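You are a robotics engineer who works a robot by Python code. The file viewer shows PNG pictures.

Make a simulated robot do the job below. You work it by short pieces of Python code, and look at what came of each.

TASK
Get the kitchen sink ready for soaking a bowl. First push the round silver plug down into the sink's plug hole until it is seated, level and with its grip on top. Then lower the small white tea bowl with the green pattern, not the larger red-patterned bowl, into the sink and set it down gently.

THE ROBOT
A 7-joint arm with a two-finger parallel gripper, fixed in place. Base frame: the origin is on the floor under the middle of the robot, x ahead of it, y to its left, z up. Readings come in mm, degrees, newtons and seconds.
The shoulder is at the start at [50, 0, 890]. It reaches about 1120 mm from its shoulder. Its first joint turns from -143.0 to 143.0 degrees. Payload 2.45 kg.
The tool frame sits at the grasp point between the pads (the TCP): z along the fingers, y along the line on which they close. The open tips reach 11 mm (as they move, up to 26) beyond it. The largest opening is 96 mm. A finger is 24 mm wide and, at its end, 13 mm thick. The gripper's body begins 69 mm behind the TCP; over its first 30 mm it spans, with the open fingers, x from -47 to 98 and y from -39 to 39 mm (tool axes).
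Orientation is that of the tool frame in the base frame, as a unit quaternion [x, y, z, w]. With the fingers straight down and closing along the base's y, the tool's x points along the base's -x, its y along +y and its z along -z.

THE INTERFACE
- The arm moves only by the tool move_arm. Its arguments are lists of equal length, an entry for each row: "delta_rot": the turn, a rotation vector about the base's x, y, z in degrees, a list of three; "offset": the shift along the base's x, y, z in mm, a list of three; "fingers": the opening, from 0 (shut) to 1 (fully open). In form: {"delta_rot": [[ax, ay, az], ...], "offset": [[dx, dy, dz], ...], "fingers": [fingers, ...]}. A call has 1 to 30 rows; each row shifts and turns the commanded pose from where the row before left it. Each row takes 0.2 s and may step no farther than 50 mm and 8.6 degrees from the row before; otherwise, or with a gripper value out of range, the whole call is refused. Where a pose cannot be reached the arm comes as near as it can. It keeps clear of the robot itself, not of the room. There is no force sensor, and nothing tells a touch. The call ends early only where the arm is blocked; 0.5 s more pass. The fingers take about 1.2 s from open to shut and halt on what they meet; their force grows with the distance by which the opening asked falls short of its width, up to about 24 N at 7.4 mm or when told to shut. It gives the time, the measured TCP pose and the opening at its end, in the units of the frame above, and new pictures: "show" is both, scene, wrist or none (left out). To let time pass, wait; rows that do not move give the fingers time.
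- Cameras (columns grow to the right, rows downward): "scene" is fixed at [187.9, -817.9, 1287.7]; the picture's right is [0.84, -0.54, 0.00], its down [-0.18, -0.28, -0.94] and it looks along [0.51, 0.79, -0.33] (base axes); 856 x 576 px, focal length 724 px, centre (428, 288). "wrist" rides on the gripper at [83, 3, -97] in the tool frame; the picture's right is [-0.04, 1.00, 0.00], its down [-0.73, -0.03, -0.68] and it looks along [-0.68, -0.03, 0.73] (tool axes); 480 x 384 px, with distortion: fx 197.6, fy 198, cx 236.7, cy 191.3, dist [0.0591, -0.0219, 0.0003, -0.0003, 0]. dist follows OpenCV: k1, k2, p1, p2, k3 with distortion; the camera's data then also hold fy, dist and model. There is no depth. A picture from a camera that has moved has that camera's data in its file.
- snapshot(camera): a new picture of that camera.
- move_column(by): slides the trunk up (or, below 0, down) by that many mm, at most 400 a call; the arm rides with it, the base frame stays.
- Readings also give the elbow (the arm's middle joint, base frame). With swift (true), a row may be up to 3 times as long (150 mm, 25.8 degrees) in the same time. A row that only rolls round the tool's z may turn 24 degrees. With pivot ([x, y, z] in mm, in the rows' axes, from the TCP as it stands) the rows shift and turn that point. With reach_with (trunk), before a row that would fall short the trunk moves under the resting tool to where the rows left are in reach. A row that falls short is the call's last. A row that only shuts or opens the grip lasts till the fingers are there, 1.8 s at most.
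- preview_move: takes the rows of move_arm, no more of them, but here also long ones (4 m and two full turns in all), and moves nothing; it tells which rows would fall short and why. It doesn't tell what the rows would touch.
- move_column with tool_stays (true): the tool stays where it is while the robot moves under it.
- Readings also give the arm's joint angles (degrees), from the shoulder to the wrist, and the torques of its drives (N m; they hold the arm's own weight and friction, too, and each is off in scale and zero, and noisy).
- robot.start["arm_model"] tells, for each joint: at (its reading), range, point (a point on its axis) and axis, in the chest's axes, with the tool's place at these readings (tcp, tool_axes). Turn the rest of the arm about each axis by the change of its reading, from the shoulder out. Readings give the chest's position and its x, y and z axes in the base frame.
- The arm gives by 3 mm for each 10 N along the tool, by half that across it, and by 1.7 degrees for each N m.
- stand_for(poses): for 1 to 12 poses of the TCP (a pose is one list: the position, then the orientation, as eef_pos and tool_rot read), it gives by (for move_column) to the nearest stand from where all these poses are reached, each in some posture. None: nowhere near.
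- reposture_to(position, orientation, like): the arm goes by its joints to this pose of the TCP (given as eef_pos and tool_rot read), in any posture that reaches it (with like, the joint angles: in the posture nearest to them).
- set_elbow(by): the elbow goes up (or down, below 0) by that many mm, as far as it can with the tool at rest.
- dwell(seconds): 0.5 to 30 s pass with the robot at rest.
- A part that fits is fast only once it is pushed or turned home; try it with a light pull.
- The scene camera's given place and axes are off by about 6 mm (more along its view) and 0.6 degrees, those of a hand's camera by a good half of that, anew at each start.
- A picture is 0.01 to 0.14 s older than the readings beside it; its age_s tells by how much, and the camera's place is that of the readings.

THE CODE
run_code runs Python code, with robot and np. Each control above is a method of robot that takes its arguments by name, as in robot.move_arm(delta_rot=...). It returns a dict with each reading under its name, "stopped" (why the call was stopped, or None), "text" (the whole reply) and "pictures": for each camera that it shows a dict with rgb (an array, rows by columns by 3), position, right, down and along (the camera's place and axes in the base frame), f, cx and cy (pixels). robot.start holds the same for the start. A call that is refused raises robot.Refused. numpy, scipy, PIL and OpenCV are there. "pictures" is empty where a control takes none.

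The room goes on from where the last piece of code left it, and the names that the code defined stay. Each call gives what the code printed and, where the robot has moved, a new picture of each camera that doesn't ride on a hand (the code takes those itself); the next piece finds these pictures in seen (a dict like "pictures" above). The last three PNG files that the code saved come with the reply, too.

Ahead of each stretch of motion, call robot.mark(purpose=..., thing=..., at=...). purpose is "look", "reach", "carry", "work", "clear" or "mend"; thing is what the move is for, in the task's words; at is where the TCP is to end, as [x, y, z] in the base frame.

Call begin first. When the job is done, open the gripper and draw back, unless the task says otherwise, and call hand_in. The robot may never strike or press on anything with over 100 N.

Request:
begin()

```text
The code runs in /workdir/runs/start0.
time: 0.0
eef_pos: [397.5, -294.7, 1144.3]
tool_rot: [-0.001, 1.0, 0.0, 0.0]
finger_gap: 95.9
joint angles: [38.8, 4.8, 1.0, 18.2, -1.9, 30.9, -39.4]
joint torques: [0.22, -10.26, -0.42, -4.51, 0.02, 0.06, -0.1]
elbow: [222.1, -150.5, 1440.7]
trunk travel left (down, up): [-550.0, 90.0]
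chest position: [0.7, -1.0, 974.0]
chest axes: [[1.0, 0.0004, 0.0], [-0.0004, 1.0, 0.0], [0.0, 0.0, 1.0]]
at 0 s; pictures: scene
```

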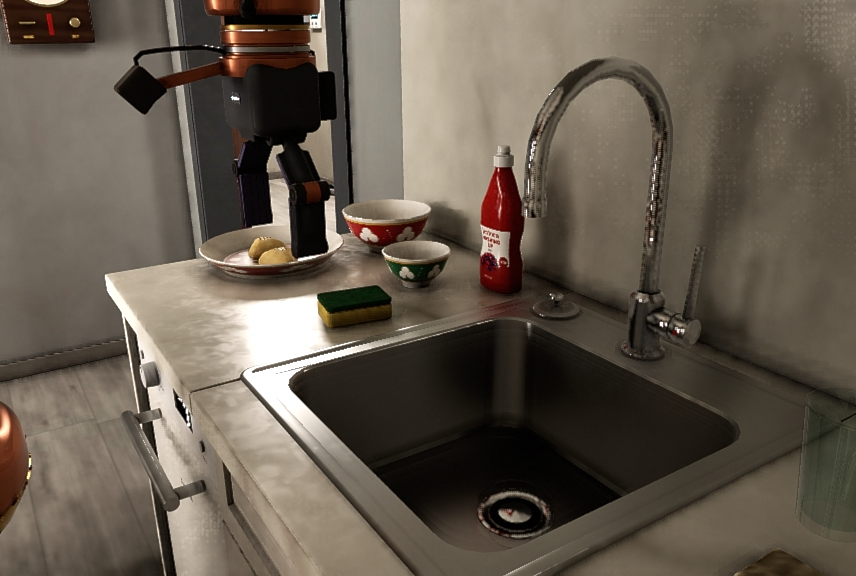

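```python
from PIL import Image
import cv2, json
print({k:(v if k!='pictures' else list(v)) for k,v in robot.start.items()})
s=robot.snapshot(camera='scene'); w=robot.snapshot(camera='wrist')
print(s.keys()); 
for r in (s,w):
    for k,p in r['pictures'].items():
        print(k,{a:b for a,b in p.items() if a!='rgb'})
S0=s['pictures']['scene']; W0=w['pictures']['wrist']
Image.fromarray(S0['rgb']).resize((1712,1152),Image.LANCZOS).save('s0.png')
Image.fromarray(W0['rgb']).resize((1440,1152),Image.LANCZOS).save('w0.png')
```

```text
{'stopped': None, 'text': 'time: 0.0\neef_pos: [397.5, -294.7, 1144.3]\ntool_rot: [-0.001, 1.0, 0.0, 0.0]\nfinger_gap: 95.9\njoint angles: [38.8, 4.8, 1.0, 18.2, -1.9, 30.9, -39.4]\njoint torques: [0.22, -10.26, -0.42, -4.51, 0.02, 0.06, -0.1]\nelbow: [222.1, -150.5, 1440.7]\ntrunk travel left (down, up): [-550.0, 90.0]\nchest position: [0.7, -1.0, 974.0]\nchest axes: [[1.0, 0.0004, 0.0], [-0.0004, 1.0, 0.0], [0.0, 0.0, 1.0]]', 'time': 0.0, 'eef_pos': [397.5, -294.7, 1144.3], 'tool_rot': [-0.001, 1.0, 0.0, 0.0], 'finger_gap': 95.9, 'joint angles': [38.8, 4.8, 1.0, 18.2, -1.9, 30.9, -39.4], 'joint torques': [0.22, -10.26, -0.42, -4.51, 0.02, 0.06, -0.1], 'elbow': [222.1, -150.5, 1440.7], 'trunk travel left (down, up)': [-550.0, 90.0], 'chest position': [0.7, -1.0, 974.0], 'chest axes': [[1.0, 0.0004, 0.0], [-0.0004, 1.0, 0.0], [0.0, 0.0, 1.0]], 'pictures': ['scene', 'wrist'], 'arm_model': {'at': [38.81, 4.84, 0.97, 18.2, -1.88, 30.89, -39.39], 'range': [[-141.0, 141.0], [-24.0, 37.0], [-36.0, 36.0], [-17.0, 37.0], [-164.0, 164.0], [-39.0, 39.0], [-172.0, 172.0]], 'point': [[50.0, 0.0, -84.9], [63.7, -11.0, 138.2], [90.2, -33.8, 273.2], [221.1, -149.2, 468.0], [274.9, -193.4, 471.2], [397.8, -294.3, 381.3], [397.8, -294.3, 321.3]], 'axis': [[0.0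, 0.0, -1.0], [1.8803, 2.3376, 0.0], [1.5087, -1.2135, -0.5013], [2.532, 3.0938, 0.1308], [0.7721, -0.6338, 0.0468], [1.9036, 2.3187, -0.0001], [0.0, -0.0001, -1.0]], 'slides': [False, False, False, False, False, False, False], 'tcp': [397.8, -294.3, 169.7], 'tool_axes': [[-1.0, -0.0001, 0.0], [-0.0001, 1.0, -0.0001], [0.0, -0.0001, -1.0]]}}
dict_keys(['stopped', 'text', 'taken', 'pictures'])
scene {'position': array([ 187.9, -817.9, 1287.7]), 'right': array([ 0.8411, -0.5408,  0.    ]), 'down': array([-0.1807, -0.281 , -0.9425]), 'along': array([ 0.5097,  0.7928, -0.3341]), 'f': 723.5, 'cx': 428.0, 'cy': 288.0, 'age_s': 0.072}
wrist {'position': array([ 315.1, -289.9, 1240.6]), 'right': array([ 0.0399,  0.9992, -0.001 ]), 'down': array([ 0.733 , -0.0285,  0.6797]), 'along': array([ 0.6792, -0.0279, -0.7335]), 'f': 197.6, 'cx': 236.7, 'cy': 191.3, 'fy': 198.0, 'dist': array([ 0.0591, -0.0219,  0.0003, -0.0003,  0.    ]), 'model': 'radial', 'age_s': 0.093}
at 0 s; pictures: s0.png, w0.png
```

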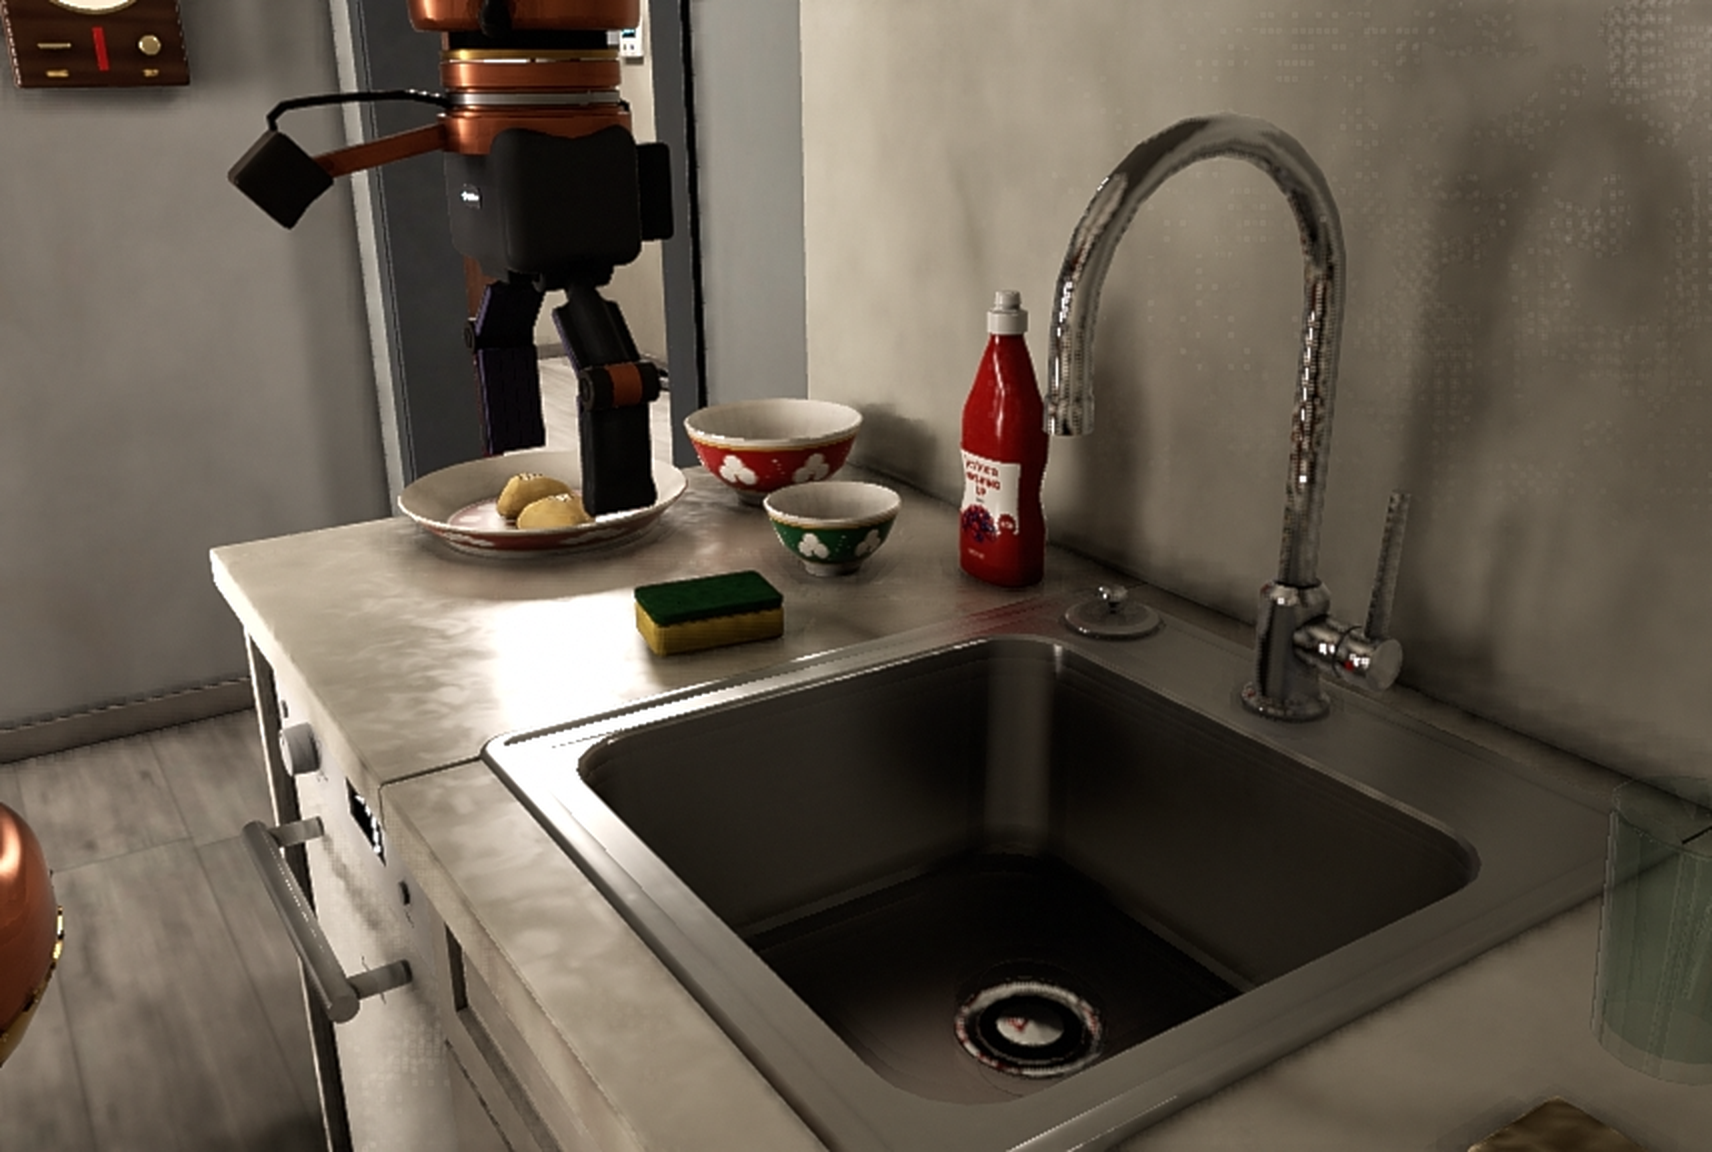

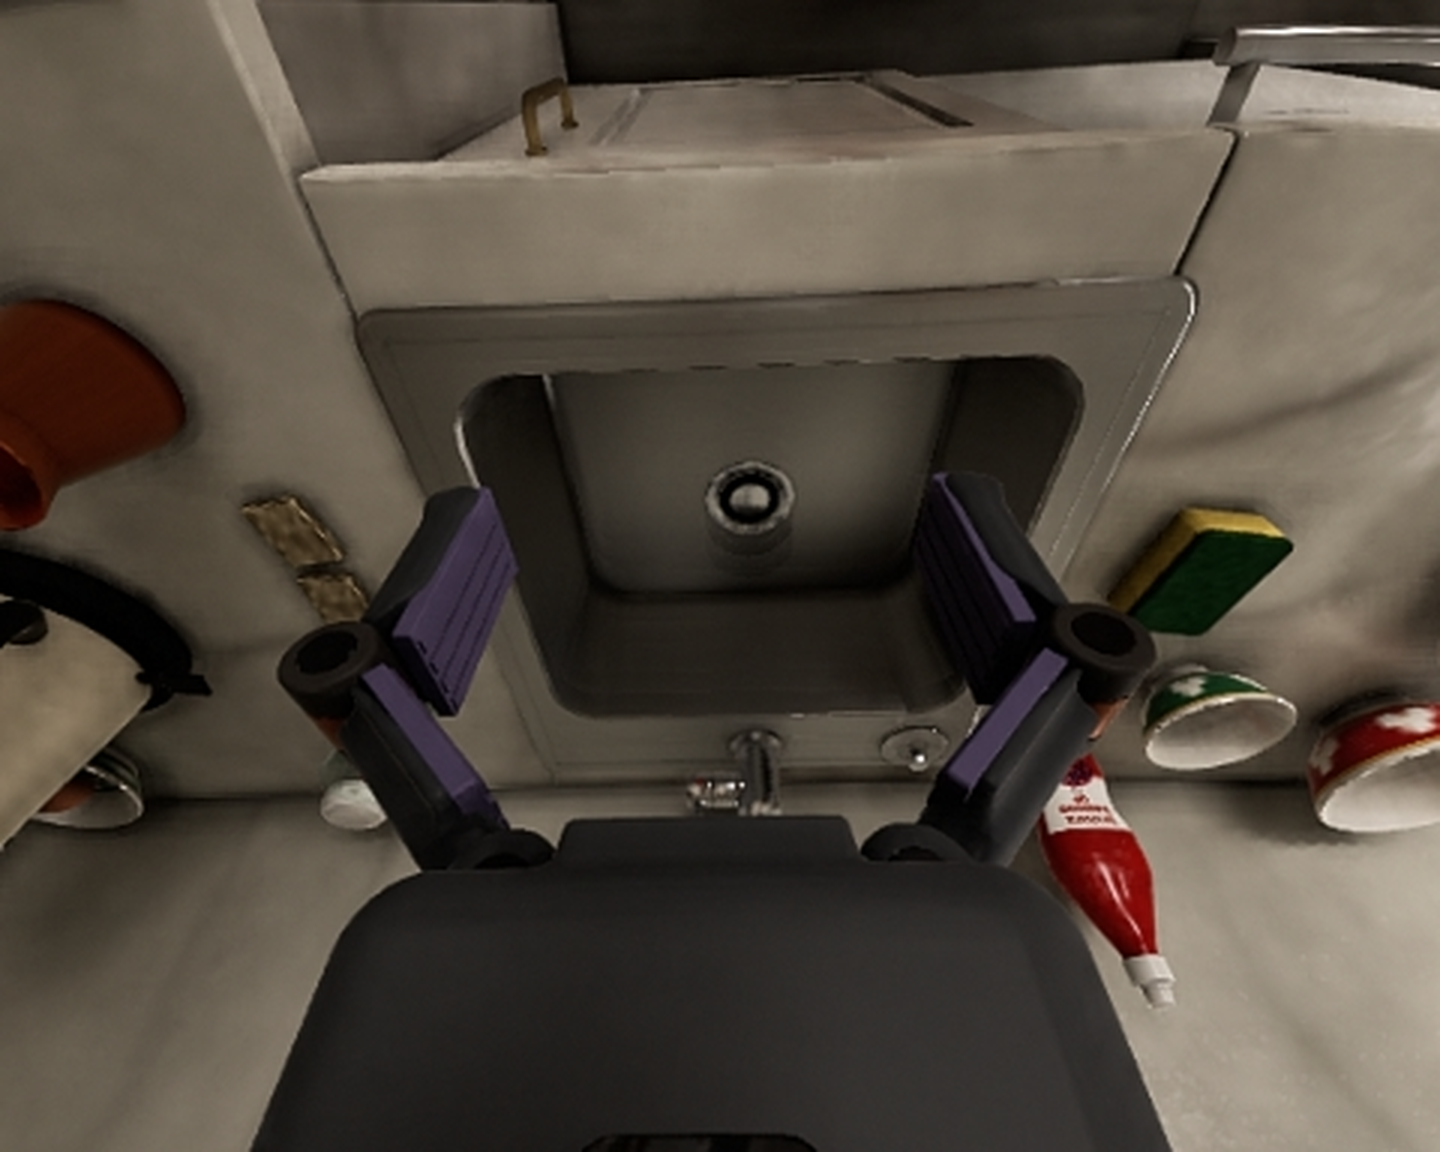

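```python
from PIL import ImageDraw
from scipy.spatial.transform import Rotation as R
def ray(c,u,v):
    if 'dist' in c:
        K=np.array([[c['f'],0,c['cx']],[0,c['fy'],c['cy']],[0,0,1]])
        x,y=cv2.undistortPointsIter(np.array([[[u,v]]],float),K,np.array(c['dist']),None,None,(3,100,1e-9))[0,0]
    else: x,y=(u-c['cx'])/c['f'],(v-c['cy'])/c['f']
    d=np.array(c['along'])+x*np.array(c['right'])+y*np.array(c['down'])
    return np.array(c['position'],float),d/np.linalg.norm(d)
def proj(c,P):
    P=np.atleast_2d(np.array(P,float))-c['position']
    z=P@c['along']; x=P@c['right']/z; y=P@c['down']/z
    if 'dist' in c:
        k1,k2,p1,p2,k3=c['dist']; r2=x*x+y*y; g=1+k1*r2+k2*r2*r2+k3*r2**3
        x,y=x*g+2*p1*x*y+p2*(r2+2*x*x), y*g+p1*(r2+2*y*y)+2*p2*x*y
    return np.stack([c['cx']+c['f']*x,c['cy']+c.get('fy',c['f'])*y],1)
def onz(c,u,v,z):
    o,d=ray(c,u,v); return o+d*(z-o[2])/d[2]
def tri(*obs):
    A=np.zeros((3,3));b=np.zeros(3);rs=[ray(*o) for o in obs]
    for o,d in rs:
        M=np.eye(3)-np.outer(d,d);A+=M;b+=M@o
    p=np.linalg.solve(A,b)
    return p.round(1),[round(float(np.linalg.norm(np.cross(p-o,d))),1) for o,d in rs]
def crop(c,box,k,name,gamma=1.0,pts=None,step=10):
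    x0,y0,x1,y1=box
    a=c['rgb'][y0:y1,x0:x1].astype(float)/255
    a=(a**gamma*255).astype(np.uint8)
    im=Image.fromarray(a).resize(((x1-x0)*k,(y1-y0)*k),Image.BICUBIC); d=ImageDraw.Draw(im)
    for x in range(-(-x0//step)*step,x1,step):
        X=(x-x0+.5)*k; d.line([(X,0),(X,8)],fill=(0,255,255)); d.text((X+2,8),str(x),fill=(0,255,255))
    for y in range(-(-y0//step)*step,y1,step):
        Y=(y-y0+.5)*k; d.line([(0,Y),(8,Y)],fill=(0,255,255)); d.text((10,Y-5),str(y),fill=(0,255,255))
    if pts is not None:
        for u,v in pts:
            X=(u-x0+.5)*k;Y=(v-y0+.5)*k; d.ellipse([X-1.5,Y-1.5,X+1.5,Y+1.5],fill=(0,255,0))
    if name: im.save(name)
    return im
def sheet(ims,name):
    Wd=sum(i.width for i in ims);H=max(i.height for i in ims);o=Image.new('RGB',(Wd,H));x=0
    for i in ims:o.paste(i,(x,0));x+=i.width
    o.save(name)
sheet([crop(S0,(520,280,590,330),12,None,.7),crop(W0,(285,230,325,270),16,None,.7)],'a.png')
sheet([crop(S0,(465,475,565,550),9,None,.6),crop(W0,(225,145,275,195),14,None,.7)],'b.png')
sheet([crop(S0,(370,225,465,300),9,None,.8),crop(W0,(370,210,440,265),11,None,.8)],'c.png')
```

```text
at 0 s; pictures: a.png, b.png, c.png
```

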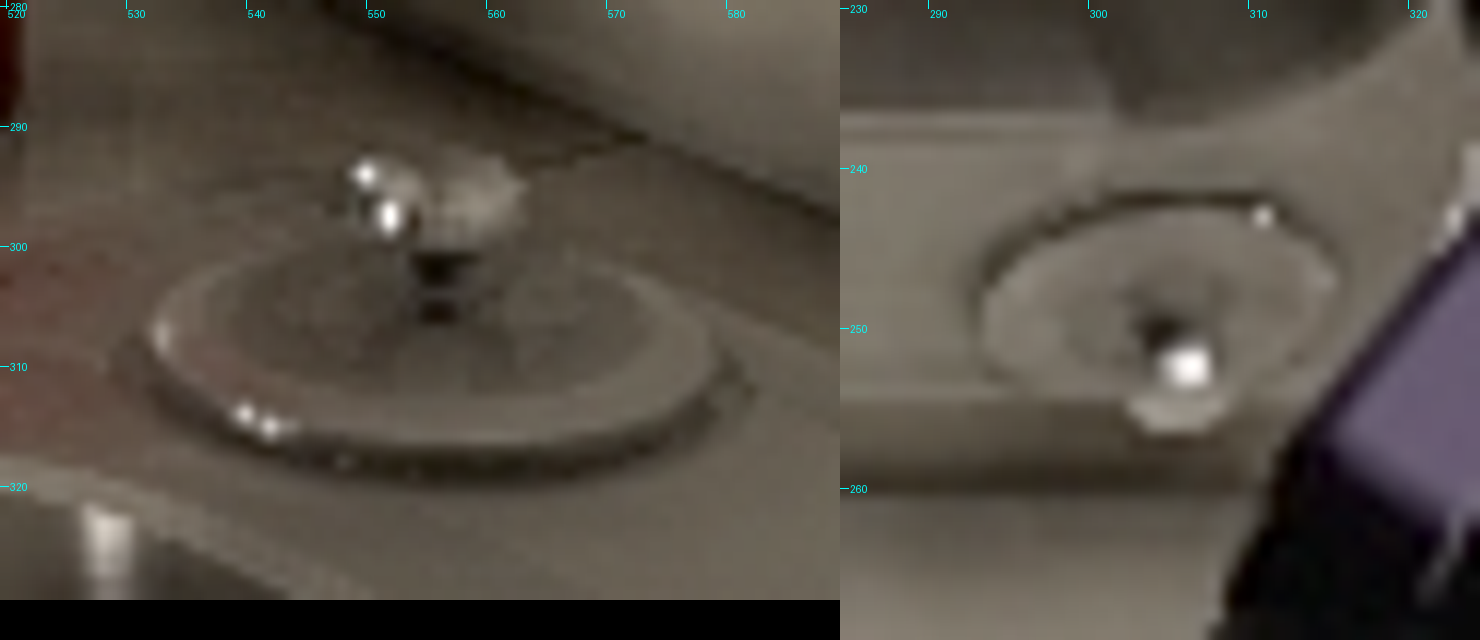

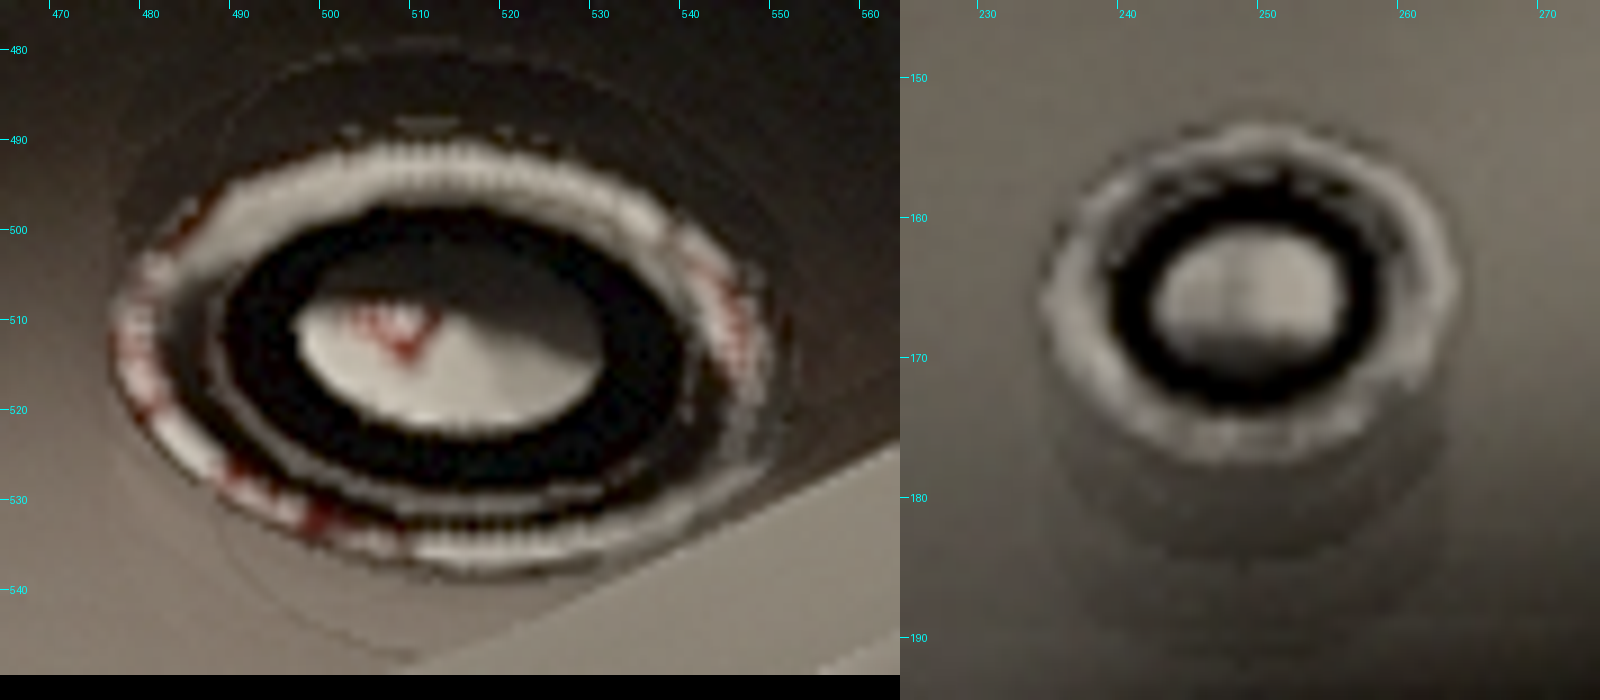

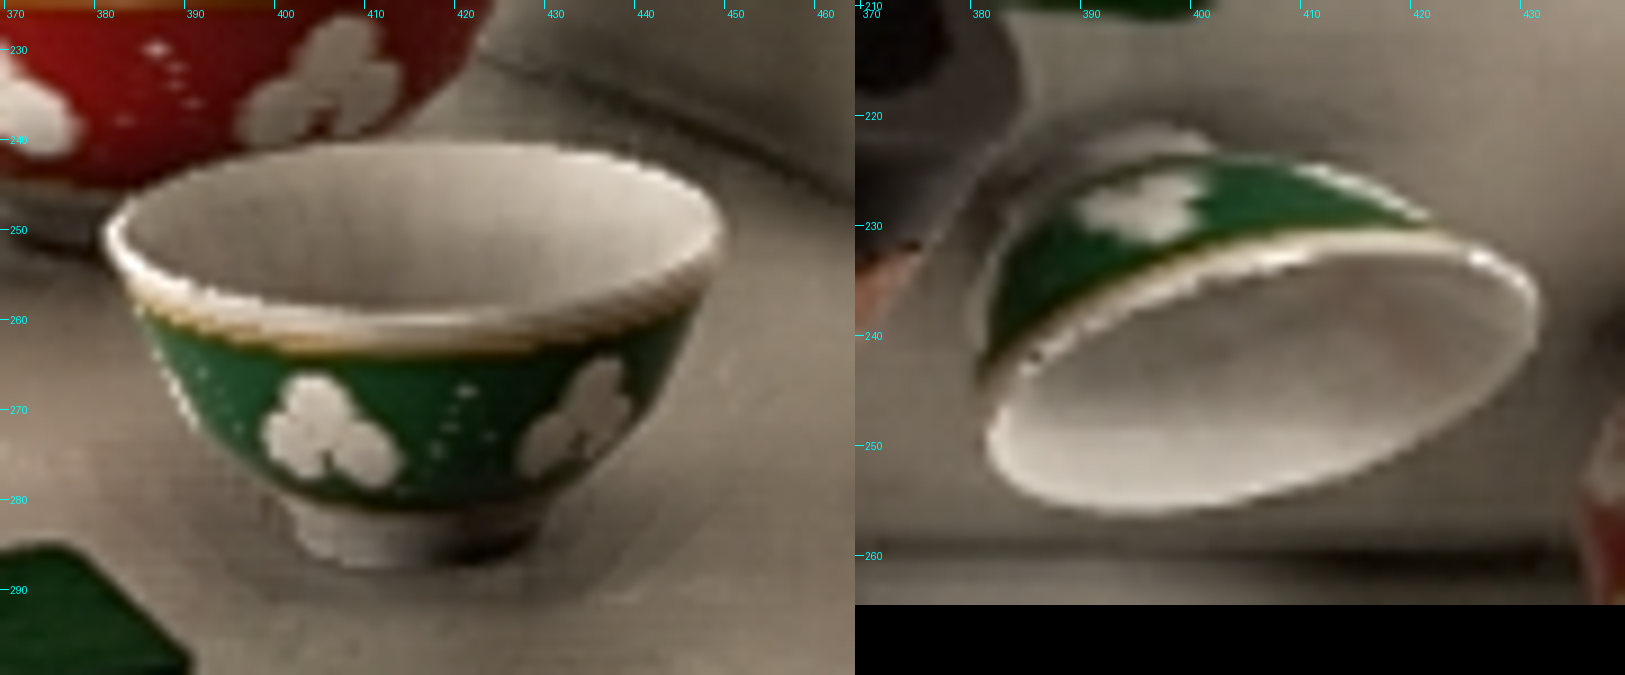

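```python
print('plug knob',tri((S0,555.7,296.3),(W0,305.6,253.6)))
print('plug disc',tri((S0,555.5,307.3),(W0,304.3,248.5)))
print('drain',tri((S0,514,511.5),(W0,249.3,165.8)))
print('drain ring',tri((S0,513.5,513.5),(W0,249.3,165.3)))
print('bowl rim c',tri((S0,415.3,250.3),(W0,406.5,243.6)))
print('sink corner near-left',tri((S0,241.5,375),(W0,397,95)))
print('counter seam',tri((S0,191,392.5),(W0,411,43)))
print('tap base',tri((S0,643,350),(W0,252,248.5)))
print('bottle top',tri((S0,503.5,147),(W0,386,332)))
def fitcircle(obs,x0):
    from scipy.optimize import least_squares
    def f(x):
        r=[]
        for c,pts in obs:
            t=np.linspace(0,2*np.pi,1440)
            P=np.stack([x[0]+x[3]*np.cos(t),x[1]+x[3]*np.sin(t),x[2]+0*t],1)
            uv=proj(c,P)
            for p in pts:
                d=np.linalg.norm(uv-p,axis=1);i=d.argmin()
                tg=uv[(i+1)%1440]-uv[i-1];tg/=np.linalg.norm(tg)
                e=np.array(p)-uv[i]; r.append(tg[0]*e[1]-tg[1]*e[0])
        return np.array(r)
    s=least_squares(f,x0,diff_step=1e-4);return s.x.round(1),np.sqrt(np.mean(s.fun**2)).round(2)
def px(box,k,pts,xo=0): return [((X-xo)/k+box[0]-.5,Y/k+box[1]-.5) for X,Y in pts]
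bS=px((370,225),9,[(104,232),(150,190),(250,157),(420,141),(560,149),(680,182),(724,228),(660,290),(550,315),(400,325),(250,310),(150,280)])
bW=px((370,210),11,[(986,440),(1020,490),(1130,514),(1270,497),(1400,451),(1500,380),(1540,305),(1490,252),(1380,236),(1250,255),(1120,303),(1030,365)],855)
print('bowl rim',fitcircle([(S0,bS),(W0,bW)],[700,100,980,50]))
pS=px((520,280),12,[(152,330),(190,280),(250,255),(600,258),(680,295),(716,345),(680,395),(580,432),(450,442),(320,430),(210,392)])
pW=px((285,230),16,[(982,320),(1020,258),(1100,218),(1190,206),(1280,225),(1338,280),(1310,345),(1010,375)],840)
print('plug',fitcircle([(S0,pS),(W0,pW)],[770,-150,930,30]))
dS=px((465,475),9,[(110,330),(150,245),(250,175),(420,140),(600,175),(720,250),(772,370),(735,480),(620,550),(470,568),(300,535),(160,440)])
dW=px((225,145),14,[(1043,300),(1080,210),(1160,145),(1260,122),(1370,158),(1440,220),(1458,290),(1420,385),(1340,445),(1240,463),(1140,440),(1070,375)],900)
print('drain',fitcircle([(S0,dS),(W0,dW)],[650,-280,750,40]))
dS2=px((465,475),9,[(220,335),(260,265),(330,220),(430,203),(560,230),(650,290),(685,365),(650,445),(570,483),(470,490),(350,470),(255,410)])
dW2=px((225,145),14,[(1110,305),(1150,225),(1250,185),(1340,215),(1383,295),(1345,380),(1250,414),(1150,385)],900)
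print('drain black',fitcircle([(S0,dS2),(W0,dW2)],[650,-280,750,30]))
```

```text
plug knob (array([ 857.2, -109. ,  934.4]), [1.2, 1.2])
plug disc (array([ 859., -108.,  917.]), [1.4, 1.4])
drain (array([ 664.7, -266.3,  750.6]), [0.8, 0.8])
drain ring (array([ 664.5, -266.1,  748. ]), [1.1, 1.1])
bowl rim c (array([753.3,  98.1, 968. ]), [0.2, 0.2])
sink corner near-left (array([427.2, -42.2, 901.8]), [5.1, 5.1])
counter seam (array([362.3, -56.3, 901.9]), [3.8, 3.8])
tap base (array([ 864.6, -264.8,  909.9]), [0.5, 0.5])
bottle top (array([ 849.5,   10.3, 1126.2]), [4.1, 4.1])
bowl rim (array([752.8,  95.1, 969.7,  52.7]), np.float64(0.53))
plug (array([-178.2, -680.3,  924.9, 1164.5]), np.float64(5.16))
drain (array([ 665.7, -265. ,  747.1,   44.1]), np.float64(0.69))
drain black (array([ 666.4, -265.8,  747.2,   30.3]), np.float64(0.54))
at 0 s; pictures: none, as the robot has not moved
```

```python
print('plug',fitcircle([(S0,pS),(W0,pW)],[859,-108,917,32]))
for n,(u,v) in dict(inner_nl=(290,380),inner_left=(400,346),inner_fl=(515,318),inner_far=(640,376),inner_fr=(738,433),inner_right=(620,498),inner_nr=(490,552),inner_near=(370,468),wall1=(600,307),wall2=(760,376),wall0=(450,243),counter_front=(150,338),counter_front2=(300,510)).items():
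    print(n,onz(S0,u,v,909).round())
for n,(u,v) in dict(near=(250,122),far=(250,238),left=(359,140),right=(155,150),wall=(300,260),wall2=(400,260),front=(250,56)).items():
    print('W',n,onz(W0,u,v,909).round())
# tap: assume plane through base; 
for n,(u,v) in dict(spout=(535,217),top=(612,58),toplow=(612,77),col=(660,130),lever=(700,247)).items():
    o,d=ray(S0,u,v); print(n,[(o+d*(y-o[1])/d[1]).round() for y in (-265,)])
print('bottle base',onz(S0,502,288,905), 'sponge',onz(S0,355,318,905))
print('red bowl',tri((S0,386.5,211),(W0,470,255)))
sheet([crop(S0,(500,40,740,380),3,None,.7,step=20),crop(W0,(200,220,300,290),8,None,.7)],'a.png')
q=[0,1,0,0]
print(robot.stand_for(poses=[[858,-108,935]+q,[665,-266,765]+q,[753,45,950]+q,[858,-108,1050]+q]))
```

```text
plug (array([ 859.3, -108.5,  917.9,   33.3]), np.float64(0.49))
inner_nl [ 460. -100.  909.]
inner_left [616. -86. 909.]
inner_fl [800. -91. 909.]
inner_far [ 807. -311.  909.]
inner_fr [ 792. -452.  909.]
inner_right [ 612. -464.  909.]
inner_nr [ 476. -458.  909.]
inner_near [ 453. -308.  909.]
wall1 [ 932. -125.  909.]
wall2 [ 925. -387.  909.]
wall0 [939. 273. 909.]
counter_front [353. 113. 909.]
counter_front2 [ 373. -330.  909.]
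W near [ 461. -273.  909.]
W far [ 809. -271.  909.]
W left [504. -76. 909.]
W right [ 509. -453.  909.]
W wall [ 940. -105.  909.]
W wall2 [943. 210. 909.]
W front [ 369. -274.  909.]
spout [array([ 675., -265., 1107.])]
top [array([ 768., -265., 1262.])]
toplow [array([ 770., -265., 1243.])]
col [array([ 853., -265., 1184.])]
lever [array([ 952., -265., 1031.])]
bottle base [870.28605421  26.86547612 905.        ] sponge [615.8872041   39.13166669 905.        ]
red bowl (array([781.4, 243.6, 991.4]), [7.0, 7.0])
{'stopped': None, 'text': 'by: None', 'by': None, 'pictures': {}}
at 0 s; pictures: scene, a.png
```

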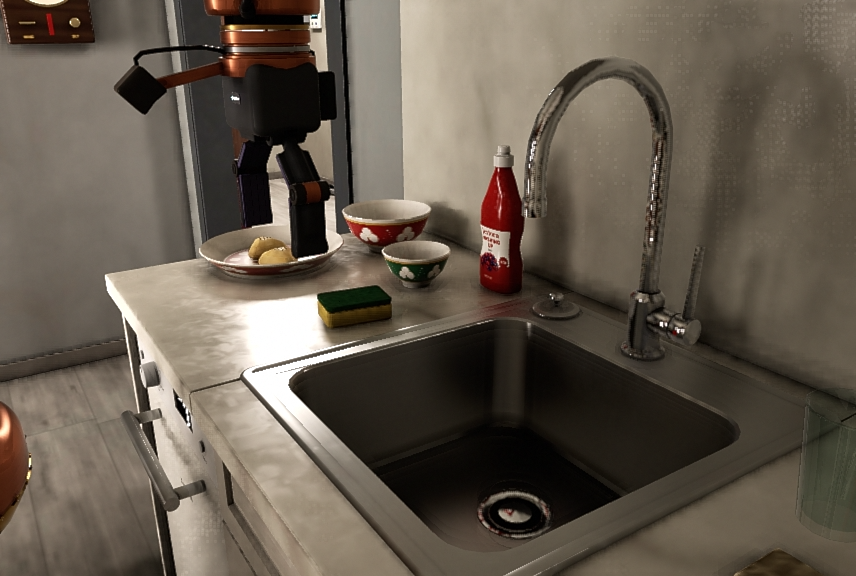

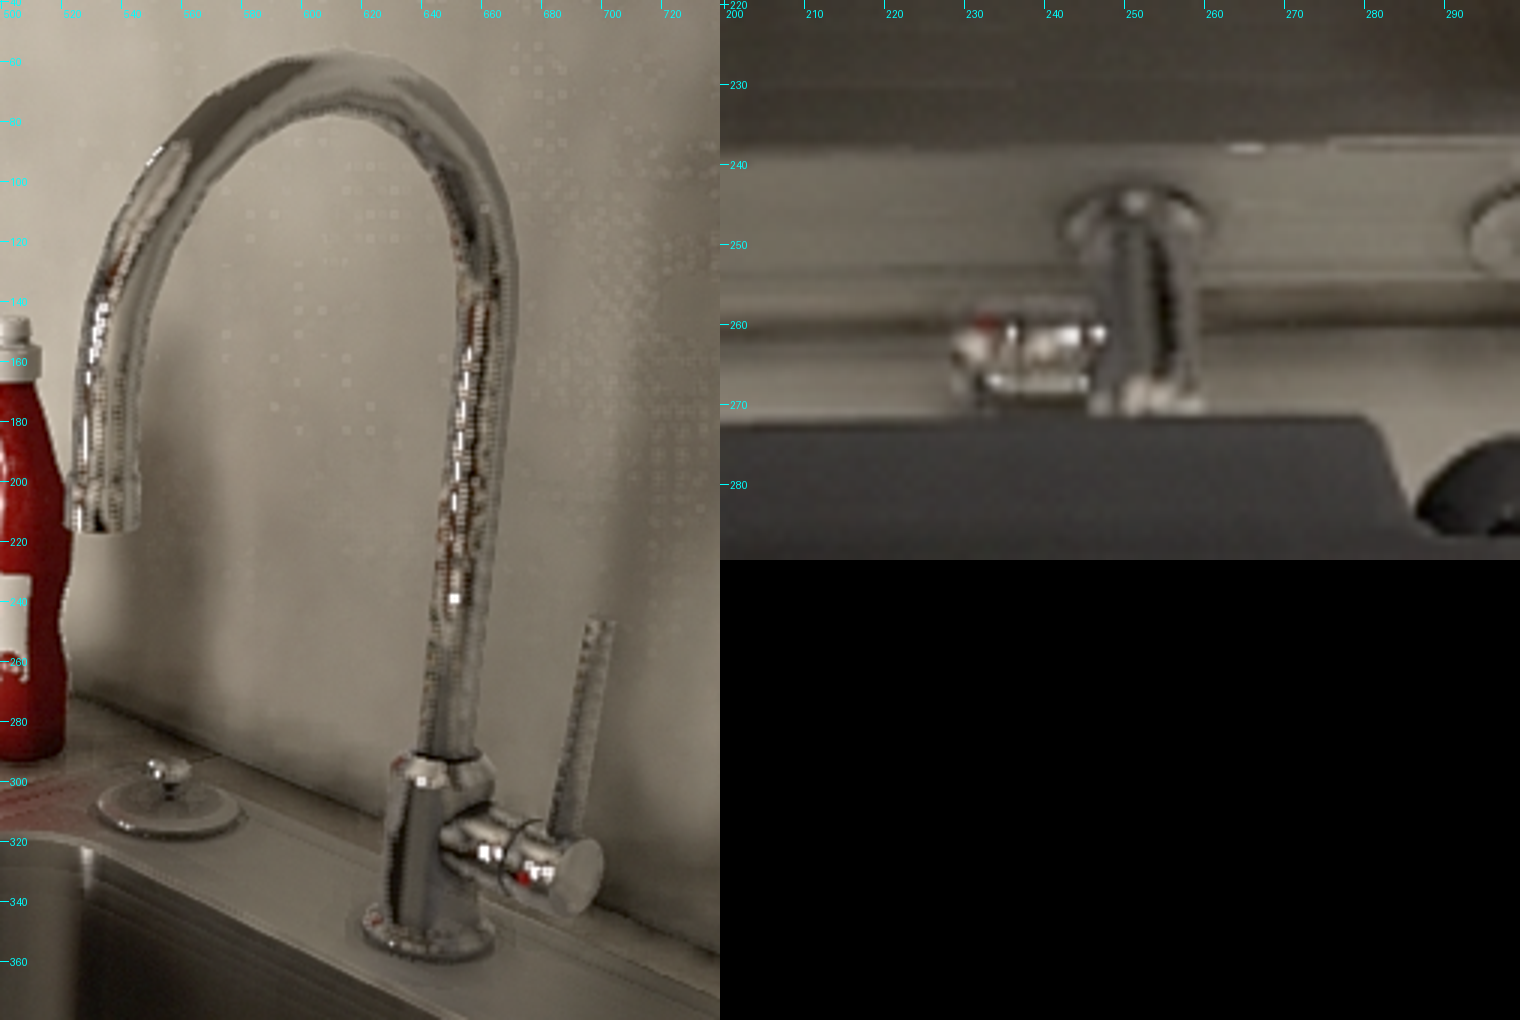

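```python
R0=R.from_quat([0,1,0,0])
def ori(tilt,yaw,roll=0):
    # tilt: fingers lean forward (away from robot) by tilt; yaw about base z; roll about tool z
    return R.from_euler('z',yaw,degrees=True)*R.from_euler('y',-tilt,degrees=True)*R0*R.from_euler('z',roll,degrees=True)
print(ori(30,0).as_matrix().round(2))
for n,p,yaw in [('plug',[858,-108,935],-7),('plug up',[858,-108,980],-7),('drain',[665,-266,765],-22),('bowl',[753,45,955],5),('bowlnear',[705,95,955],5),('sinkset',[580,-180,800],-15)]:
    print(n,[(t,robot.stand_for(poses=[p+list(ori(t,yaw).as_quat())])['by']) for t in (0,10,20,30,40,50)])
```

```text
[[-0.87  0.    0.5 ]
 [ 0.    1.    0.  ]
 [-0.5   0.   -0.87]]
plug [(0, None), (10, None), (20, 0.0), (30, 0.0), (40, 0.0), (50, 0.0)]
plug up [(0, None), (10, None), (20, None), (30, 0.0), (40, 0.0), (50, 0.0)]
drain [(0, 0.0), (10, 0.0), (20, 0.0), (30, 0.0), (40, 0.0), (50, 0.0)]
bowl [(0, 0.0), (10, 0.0), (20, 0.0), (30, 0.0), (40, 0.0), (50, 0.0)]
bowlnear [(0, 0.0), (10, 0.0), (20, 0.0), (30, 0.0), (40, 0.0), (50, 0.0)]
sinkset [(0, 0.0), (10, 0.0), (20, 0.0), (30, 0.0), (40, 0.0), (50, 0.0)]
at 0 s; pictures: scene
```

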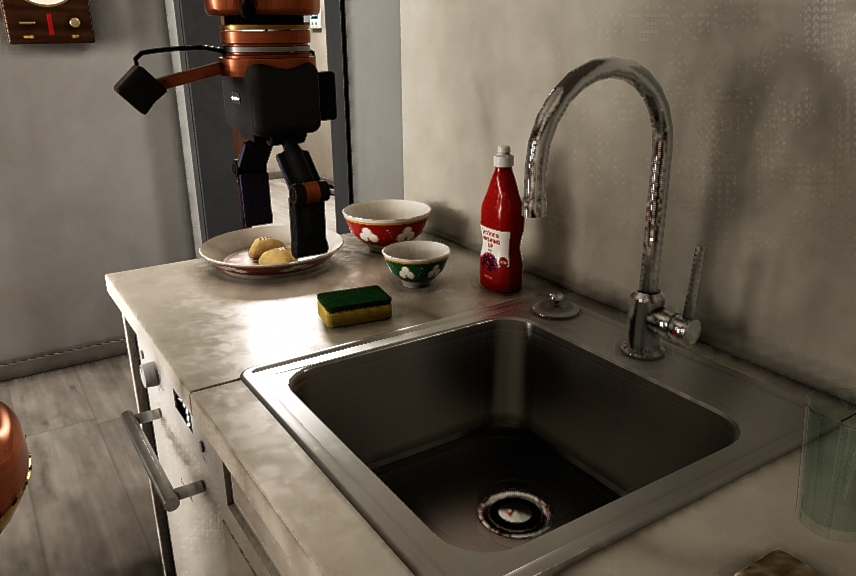

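```python
from scipy.interpolate import PchipInterpolator
from scipy.spatial.transform import Slerp
AM=robot.start['arm_model']
def fk(q,chest=(0.7,-1,974)):
    Rm=np.eye(3);t=np.zeros(3);pts=[]
    for i in range(7):
        p=np.array(AM['point'][i]);a=np.array(AM['axis'][i])
        pts.append(Rm@p+t)
        Ri=R.from_rotvec(a*np.radians(q[i]-AM['at'][i])).as_matrix()
        t=Rm@(p-Ri@p)+t;Rm=Rm@Ri
    pts.append(Rm@np.array(AM['tcp'])+t)
    return np.array(pts)+chest,Rm@np.array(AM['tool_axes']).T
CMD={'p':np.array(robot.start['eef_pos']),'r':R.from_quat(robot.start['tool_rot']),'g':1.0}
def plan(wps,start=None,vmax=44,wmax=7.5,ramp=3,nmin=2):
    st=start or CMD
    P=np.array([st['p']]+[w[0] for w in wps],float);Rs=[st['r']]+[w[1] for w in wps];G=[st['g']]+[w[2] for w in wps]
    rv=np.array([(r*Rs[0].inv()).as_rotvec() for r in Rs])
    seg=[max(np.linalg.norm(P[i+1]-P[i])/vmax,np.degrees((Rs[i+1]*Rs[i].inv()).magnitude())/wmax,1e-3) for i in range(len(wps))]
    s=np.r_[0,np.cumsum(seg)]
    f=PchipInterpolator(s,np.c_[P,rv,G])
    ss=np.linspace(0,s[-1],600);X=f(ss);rr=R.from_rotvec(X[:,3:6])
    dl=np.maximum(np.linalg.norm(np.diff(X[:,:3],axis=0),axis=1)/vmax,np.degrees((rr[1:]*rr[:-1].inv()).magnitude())/wmax)+1e-9
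    L=np.r_[0,np.cumsum(dl)]
    n=nmin
    while True:
        w=np.array([min(1,(i+1)/(ramp+.5),(n-i)/(ramp+.5)) for i in range(n)])
        if w.sum()>=L[-1]:break
        n+=1
    u=np.interp(np.cumsum(w)/w.sum()*L[-1],L,ss);X=f(u)
    poses=[(x[:3],R.from_rotvec(x[3:6])*Rs[0],float(np.clip(x[6],0,1))) for x in X]
    return poses
def rows(poses,start=None):
    st=start or CMD;p,r=st['p'],st['r'];o={'delta_rot':[],'offset':[],'fingers':[]}
    for P,Q,g in poses:
        o['delta_rot'].append(np.degrees((Q*r.inv()).as_rotvec()).tolist());o['offset'].append((P-p).tolist());o['fingers'].append(g);p,r=P,Q
    return o
LOG=[]
def run(poses,show='both'):
    res=robot.move_arm(**rows(poses),show=show)
    CMD.update(p=np.array(poses[-1][0]),r=poses[-1][1],g=poses[-1][2])
    print(res['text']);print('stopped',res['stopped'],'| cmd',CMD['p'].round(1),'err',(np.array(res['eef_pos'])-CMD['p']).round(1),'rot err',np.degrees((R.from_quat(res['tool_rot'])*CMD['r'].inv()).as_rotvec()).round(2))
    LOG.append(res);return res
for tilt in (22,25,28):
    Rp=ori(tilt,-8);zt=Rp.as_matrix()[:,2]
    knob=np.array([858.5,-108.5,934.4]);g=knob-zt*14
    wp=[([600,-140,1075],ori(tilt*.6,-5),.7),(g-zt*60,Rp,.5),(g,Rp,.5),(g+[-5,0,25],Rp,.5),([740,-150,950],ori(tilt,-12),.5),([670,-250,830],ori(tilt,-20),.5),([660,-264,775],ori(tilt,-20),.5)]
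    print(tilt,robot.preview_move(**rows([(np.array(a,float),b,c) for a,b,c in wp])))
for n,(u,v) in dict(floor_corner=(500,428),floor_left=(380,470),floor_far=(600,485)).items(): print(n,onz(S0,u,v,748).round())
for n,(u,v) in dict(far=(250,197),left=(311,150),right=(191,150)).items(): print(n,onz(W0,u,v,748).round())
for n,(u,v) in dict(cam_l=(114,89),cam_b=(145,114),cam_t=(135,65),cable=(135,55),body_r=(336,100),mod_r=(320,5),mod_l=(205,5)).items():
    o,d=ray(S0,u,v); print(n,(o+d*(-294-o[1])/d[1]-CMD['p']).round())
```

```text
22 {'stopped': None, 'text': 'every row is in reach', 'every row is in reach': '', 'pictures': {}}
25 {'stopped': None, 'text': 'every row is in reach', 'every row is in reach': '', 'pictures': {}}
28 {'stopped': None, 'text': 'every row is in reach', 'every row is in reach': '', 'pictures': {}}
floor_corner [ 771. -103.  748.]
floor_left [ 574. -102.  748.]
floor_far [ 791. -281.  748.]
far [ 800. -263.  748.]
left [621. -93. 748.]
right [ 607. -432.  748.]
cam_l [-117.    1.  108.]
cam_b [-100.    1.   91.]
cam_t [-102.    1.  123.]
cable [-102.    1.  129.]
body_r [42.  1. 93.]
mod_r [ 33.   1. 162.]
mod_l [-52.   1. 160.]
at 0 s; pictures: scene
```

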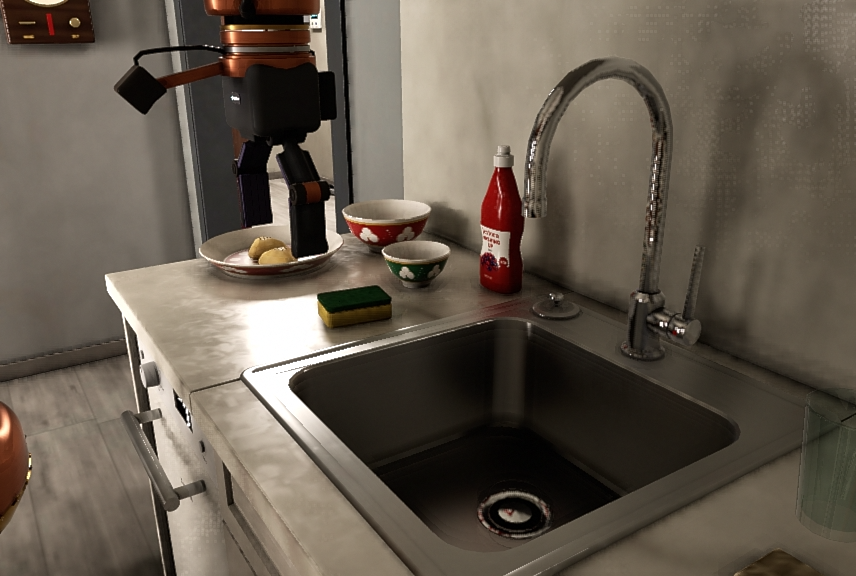

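```python
from scipy.optimize import least_squares
lo=np.array(AM['range'])[:,0];hi=np.array(AM['range'])[:,1]
def ik(p,r,q0):
    def f(q):
        pts,M=fk(q);return np.r_[pts[-1]-p,3*np.degrees(R.from_matrix(M@r.as_matrix().T).as_rotvec()),0.02*(q-q0)*[1,3,2,4,1,3,1]]
    s=least_squares(f,np.clip(q0,lo+.01,hi-.01),bounds=(lo,hi));return s.x,np.linalg.norm(s.fun[:6])
th=np.linspace(0,np.pi,20)
TAP=np.r_[[[862,-265,z] for z in range(910,1165,10)],np.c_[768+93*np.cos(th),-265+0*th,1160+93*np.sin(th)],[[675,-265,z] for z in range(1107,1165,10)]]
BOT=np.array([[862,20,z] for z in range(910,1127,10)])
RIM=np.r_[[[458,y,909] for y in range(-460,-85,10)],[[x,-88,909] for x in range(460,810,10)],[[808,y,909] for y in range(-460,-85,10)],[[x,-458,909] for x in range(460,810,10)],[[365,y,905] for y in range(-600,300,10)]]
def body(p,r,q):
    M=r.as_matrix();sp=[]
    for z in (-75,-100,-125,-150,-180):sp.append((p+M@[0,0,z],50))
    sp.append((p+M@[95,3,-107],30))
    pts,_=fk(q)
    for a,b in ((5,4),(4,3),(3,2),(2,1)):
        for t in np.linspace(0,1,5):sp.append((pts[a]*(1-t)+pts[b]*t,65))
    return sp
def check(poses,q,every=1):
    for i,(p,r,g) in enumerate(poses):
        q,e=ik(p,r,q);sp=body(p,r,q)
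        c=[min(np.linalg.norm(O-s,axis=1).min()-rad-ro for s,rad in sp) for O,ro in ((TAP,15),(BOT,35),(RIM,0))]
        if i%every==0 or i==len(poses)-1:print(i,p.round(),'q',q.round(),'e',round(e,1),'tap,bottle,rim',np.round(c),'elbow',fk(q)[0][3].round())
    return q
TILT=25
Rp=ori(TILT,-8);zt=Rp.as_matrix()[:,2];g=knob-zt*14
pre=g-zt*50
A=plan([([600,-150,1085],ori(TILT*.6,-5),.7),([770,-105,1020],ori(TILT,-8),.5),(pre,Rp,.5)])
q=check(A,np.array(AM['at']))
st={'p':g,'r':Rp,'g':0}
B=plan([(g+[-6,0,25],Rp,0),([750,-150,960],ori(TILT,-12),0),([665,-235,860],ori(TILT,-19),0),([659,-264,800],ori(TILT,-20),0),([659,-264,775],ori(TILT,-20),0)],start=st)
q=check(B,q)
```

```text
0 [ 406. -286. 1142.] q [ 38.   5.   1.  18.  -1.  31. -38.] e 0.0 tap,bottle,rim [211. 474. 263.] elbow [ 224. -146. 1443.]
1 [ 422. -270. 1138.] q [ 36.   5.   0.  19.   0.  30. -36.] e 0.0 tap,bottle,rim [195. 452. 257.] elbow [ 231. -138. 1443.]
2 [ 448. -246. 1132.] q [ 33.   5.  -0.  19.   2.  29. -32.] e 0.0 tap,bottle,rim [172. 419. 248.] elbow [ 243. -127. 1440.]
3 [ 479. -221. 1123.] q [ 30.   5.  -1.  19.   5.  28. -28.] e 0.0 tap,bottle,rim [147. 381. 239.] elbow [ 259. -114. 1435.]
4 [ 512. -197. 1113.] q [ 27.   6.  -2.  18.   7.  27. -23.] e 0.0 tap,bottle,rim [125. 342. 232.] elbow [ 278. -103. 1427.]
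5 [ 546. -176. 1103.] q [ 24.   7.  -2.  18.   8.  26. -20.] e 0.0 tap,bottle,rim [106. 303. 227.] elbow [ 298.  -93. 1415.]
6 [ 581. -158. 1091.] q [ 22.   8.  -3.  17.   9.  25. -16.] e 0.0 tap,bottle,rim [ 91. 265. 214.] elbow [ 320.  -85. 1399.]
7 [ 618. -143. 1079.] q [ 20.  10.  -4.  15.  10.  25. -12.] e 0.0 tap,bottle,rim [ 82. 227. 198.] elbow [ 342.  -78. 1379.]
8 [ 654. -129. 1066.] q [19. 11. -4. 14. 10. 24. -8.] e 0.0 tap,bottle,rim [ 80. 190. 181.] elbow [ 364.  -72. 1356.]
9 [ 691. -118. 1052.] q [17. 13. -5. 12.  9. 24. -4.] e 0.0 tap,bottle,rim [ 86. 155. 164.] elbow [ 386.  -67. 1328.]
10 [ 729. -109. 1037.] q [16. 15. -5.  9.  7. 25. -0.] e 0.0 tap,bottle,rim [ 95. 121. 147.] elbow [ 409.  -64. 1291.]
11 [ 767. -105. 1021.] q [13. 18. -3.  4.  3. 28.  1.] e 0.0 tap,bottle,rim [ 93.  90. 131.] elbow [ 436.  -64. 1227.]
12 [ 799. -105. 1007.] q [ 7. 22.  0. -1. -0. 31.  0.] e 12.7 tap,bottle,rim [ 96.  68. 117.] elbow [ 452.  -56. 1162.]
13 [ 821. -105.  997.] q [ 7. 22.  0. -1. -0. 29.  0.] e 26.0 tap,bottle,rim [ 99.  56. 107.] elbow [ 453.  -55. 1152.]
14 [ 832. -105.  992.] q [ 7. 22.  0. -1. -0. 28.  0.] e 32.8 tap,bottle,rim [100.  50. 102.] elbow [ 454.  -54. 1146.]
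0 [ 851. -108.  959.] q [ 7. 24.  0. -1. -0. 26.  0.] e 45.0 tap,bottle,rim [100.  45.  68.] elbow [ 455.  -54. 1123.]
1 [ 838. -109.  972.] q [ 7. 23.  0. -1. -0. 28.  0.] e 36.4 tap,bottle,rim [97. 52. 81.] elbow [ 455.  -56. 1133.]
2 [ 805. -122.  969.] q [ 9. 23.  0. -1. -0. 29.  0.] e 15.7 tap,bottle,rim [82. 78. 81.] elbow [ 453.  -65. 1138.]
3 [ 768. -139.  964.] q [ 9. 20.  1.  4. -1. 27. -0.] e 0.0 tap,bottle,rim [ 63. 113.  81.] elbow [ 444.  -75. 1193.]
4 [ 735. -160.  954.] q [10. 18.  2.  9. -2. 22. -1.] e 0.0 tap,bottle,rim [ 48. 149.  79.] elbow [ 428.  -88. 1239.]
5 [ 707. -182.  933.] q [12. 17.  3. 12. -3. 19. -1.] e 0.0 tap,bottle,rim [ 39. 183.  69.] elbow [ 419. -103. 1251.]
6 [ 685. -204.  906.] q [14. 17.  4. 13. -4. 17. -1.] e 0.0 tap,bottle,rim [ 36. 213.  62.] elbow [ 415. -119. 1248.]
7 [ 669. -225.  875.] q [15. 18.  4. 14. -4. 15. -2.] e 0.0 tap,bottle,rim [ 40. 239.  61.] elbow [ 415. -136. 1232.]
8 [ 662. -247.  841.] q [17. 19.  5. 13. -3. 15. -5.] e 0.0 tap,bottle,rim [ 51. 260.  52.] elbow [ 416. -153. 1205.]
9 [ 659. -263.  810.] q [18. 21.  5. 12. -2. 14. -7.] e 0.0 tap,bottle,rim [ 68. 274.  59.] elbow [ 418. -164. 1176.]
10 [ 659. -264.  787.] q [18. 22.  5. 12. -1. 14. -8.] e 0.0 tap,bottle,rim [ 80. 278.  71.] elbow [ 420. -166. 1155.]
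11 [ 659. -264.  775.] q [18. 22.  5. 11. -1. 14. -8.] e 0.0 tap,bottle,rim [ 86. 280.  65.] elbow [ 421. -166. 1145.]
at 0 s; pictures: none, as the robot has not moved
```

```python
A=plan([([600,-150,1085],ori(TILT*.6,-5),.65),([770,-105,1020],ori(TILT,-8),.45),(pre,Rp,.45)])
pv=robot.preview_move(**rows(A));print(pv['text'])
if 'every row is in reach' in pv['text']:
    robot.mark(purpose='reach',thing='round silver plug',at=g.round(1).tolist())
    r1=run(A);W1=r1['pictures']['wrist'];S1=r1['pictures']['scene']
    W1=robot.snapshot(camera='wrist')['pictures']['wrist']
    crop(W1,(0,0,480,384),3,'w.png',.8,pts=proj(W1,[knob,[859.3,-108.5,917.9]]),step=20)
```

```text
every row is in reach
time: 3.6
eef_pos: [833.2, -104.3, 992.5]
tool_rot: [0.069, 0.974, -0.017, 0.216]
finger_gap: 43.2
joint angles: [25.8, 20.9, -12.0, 5.0, 8.5, 23.5, 5.3]
joint torques: [0.34, -16.79, 3.67, -6.54, 0.02, -0.18, -0.13]
elbow: [497.5, -75.6, 1240.9]
joints allow a turn about the tool's z of: [170.0, -180.0]
trunk travel left (down, up): [-550.0, 90.0]
chest position: [0.8, 0.9, 974.4]
chest axes: [[1.0, 0.0001, 0.0], [-0.0001, 1.0, 0.0], [0.0, 0.0, 1.0]]
stopped None | cmd [ 831.7 -104.7  992.4] err [1.5 0.4 0.1] rot err [-0.19  0.01 -0.15]
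at 4 s; pictures: scene, w.png
```

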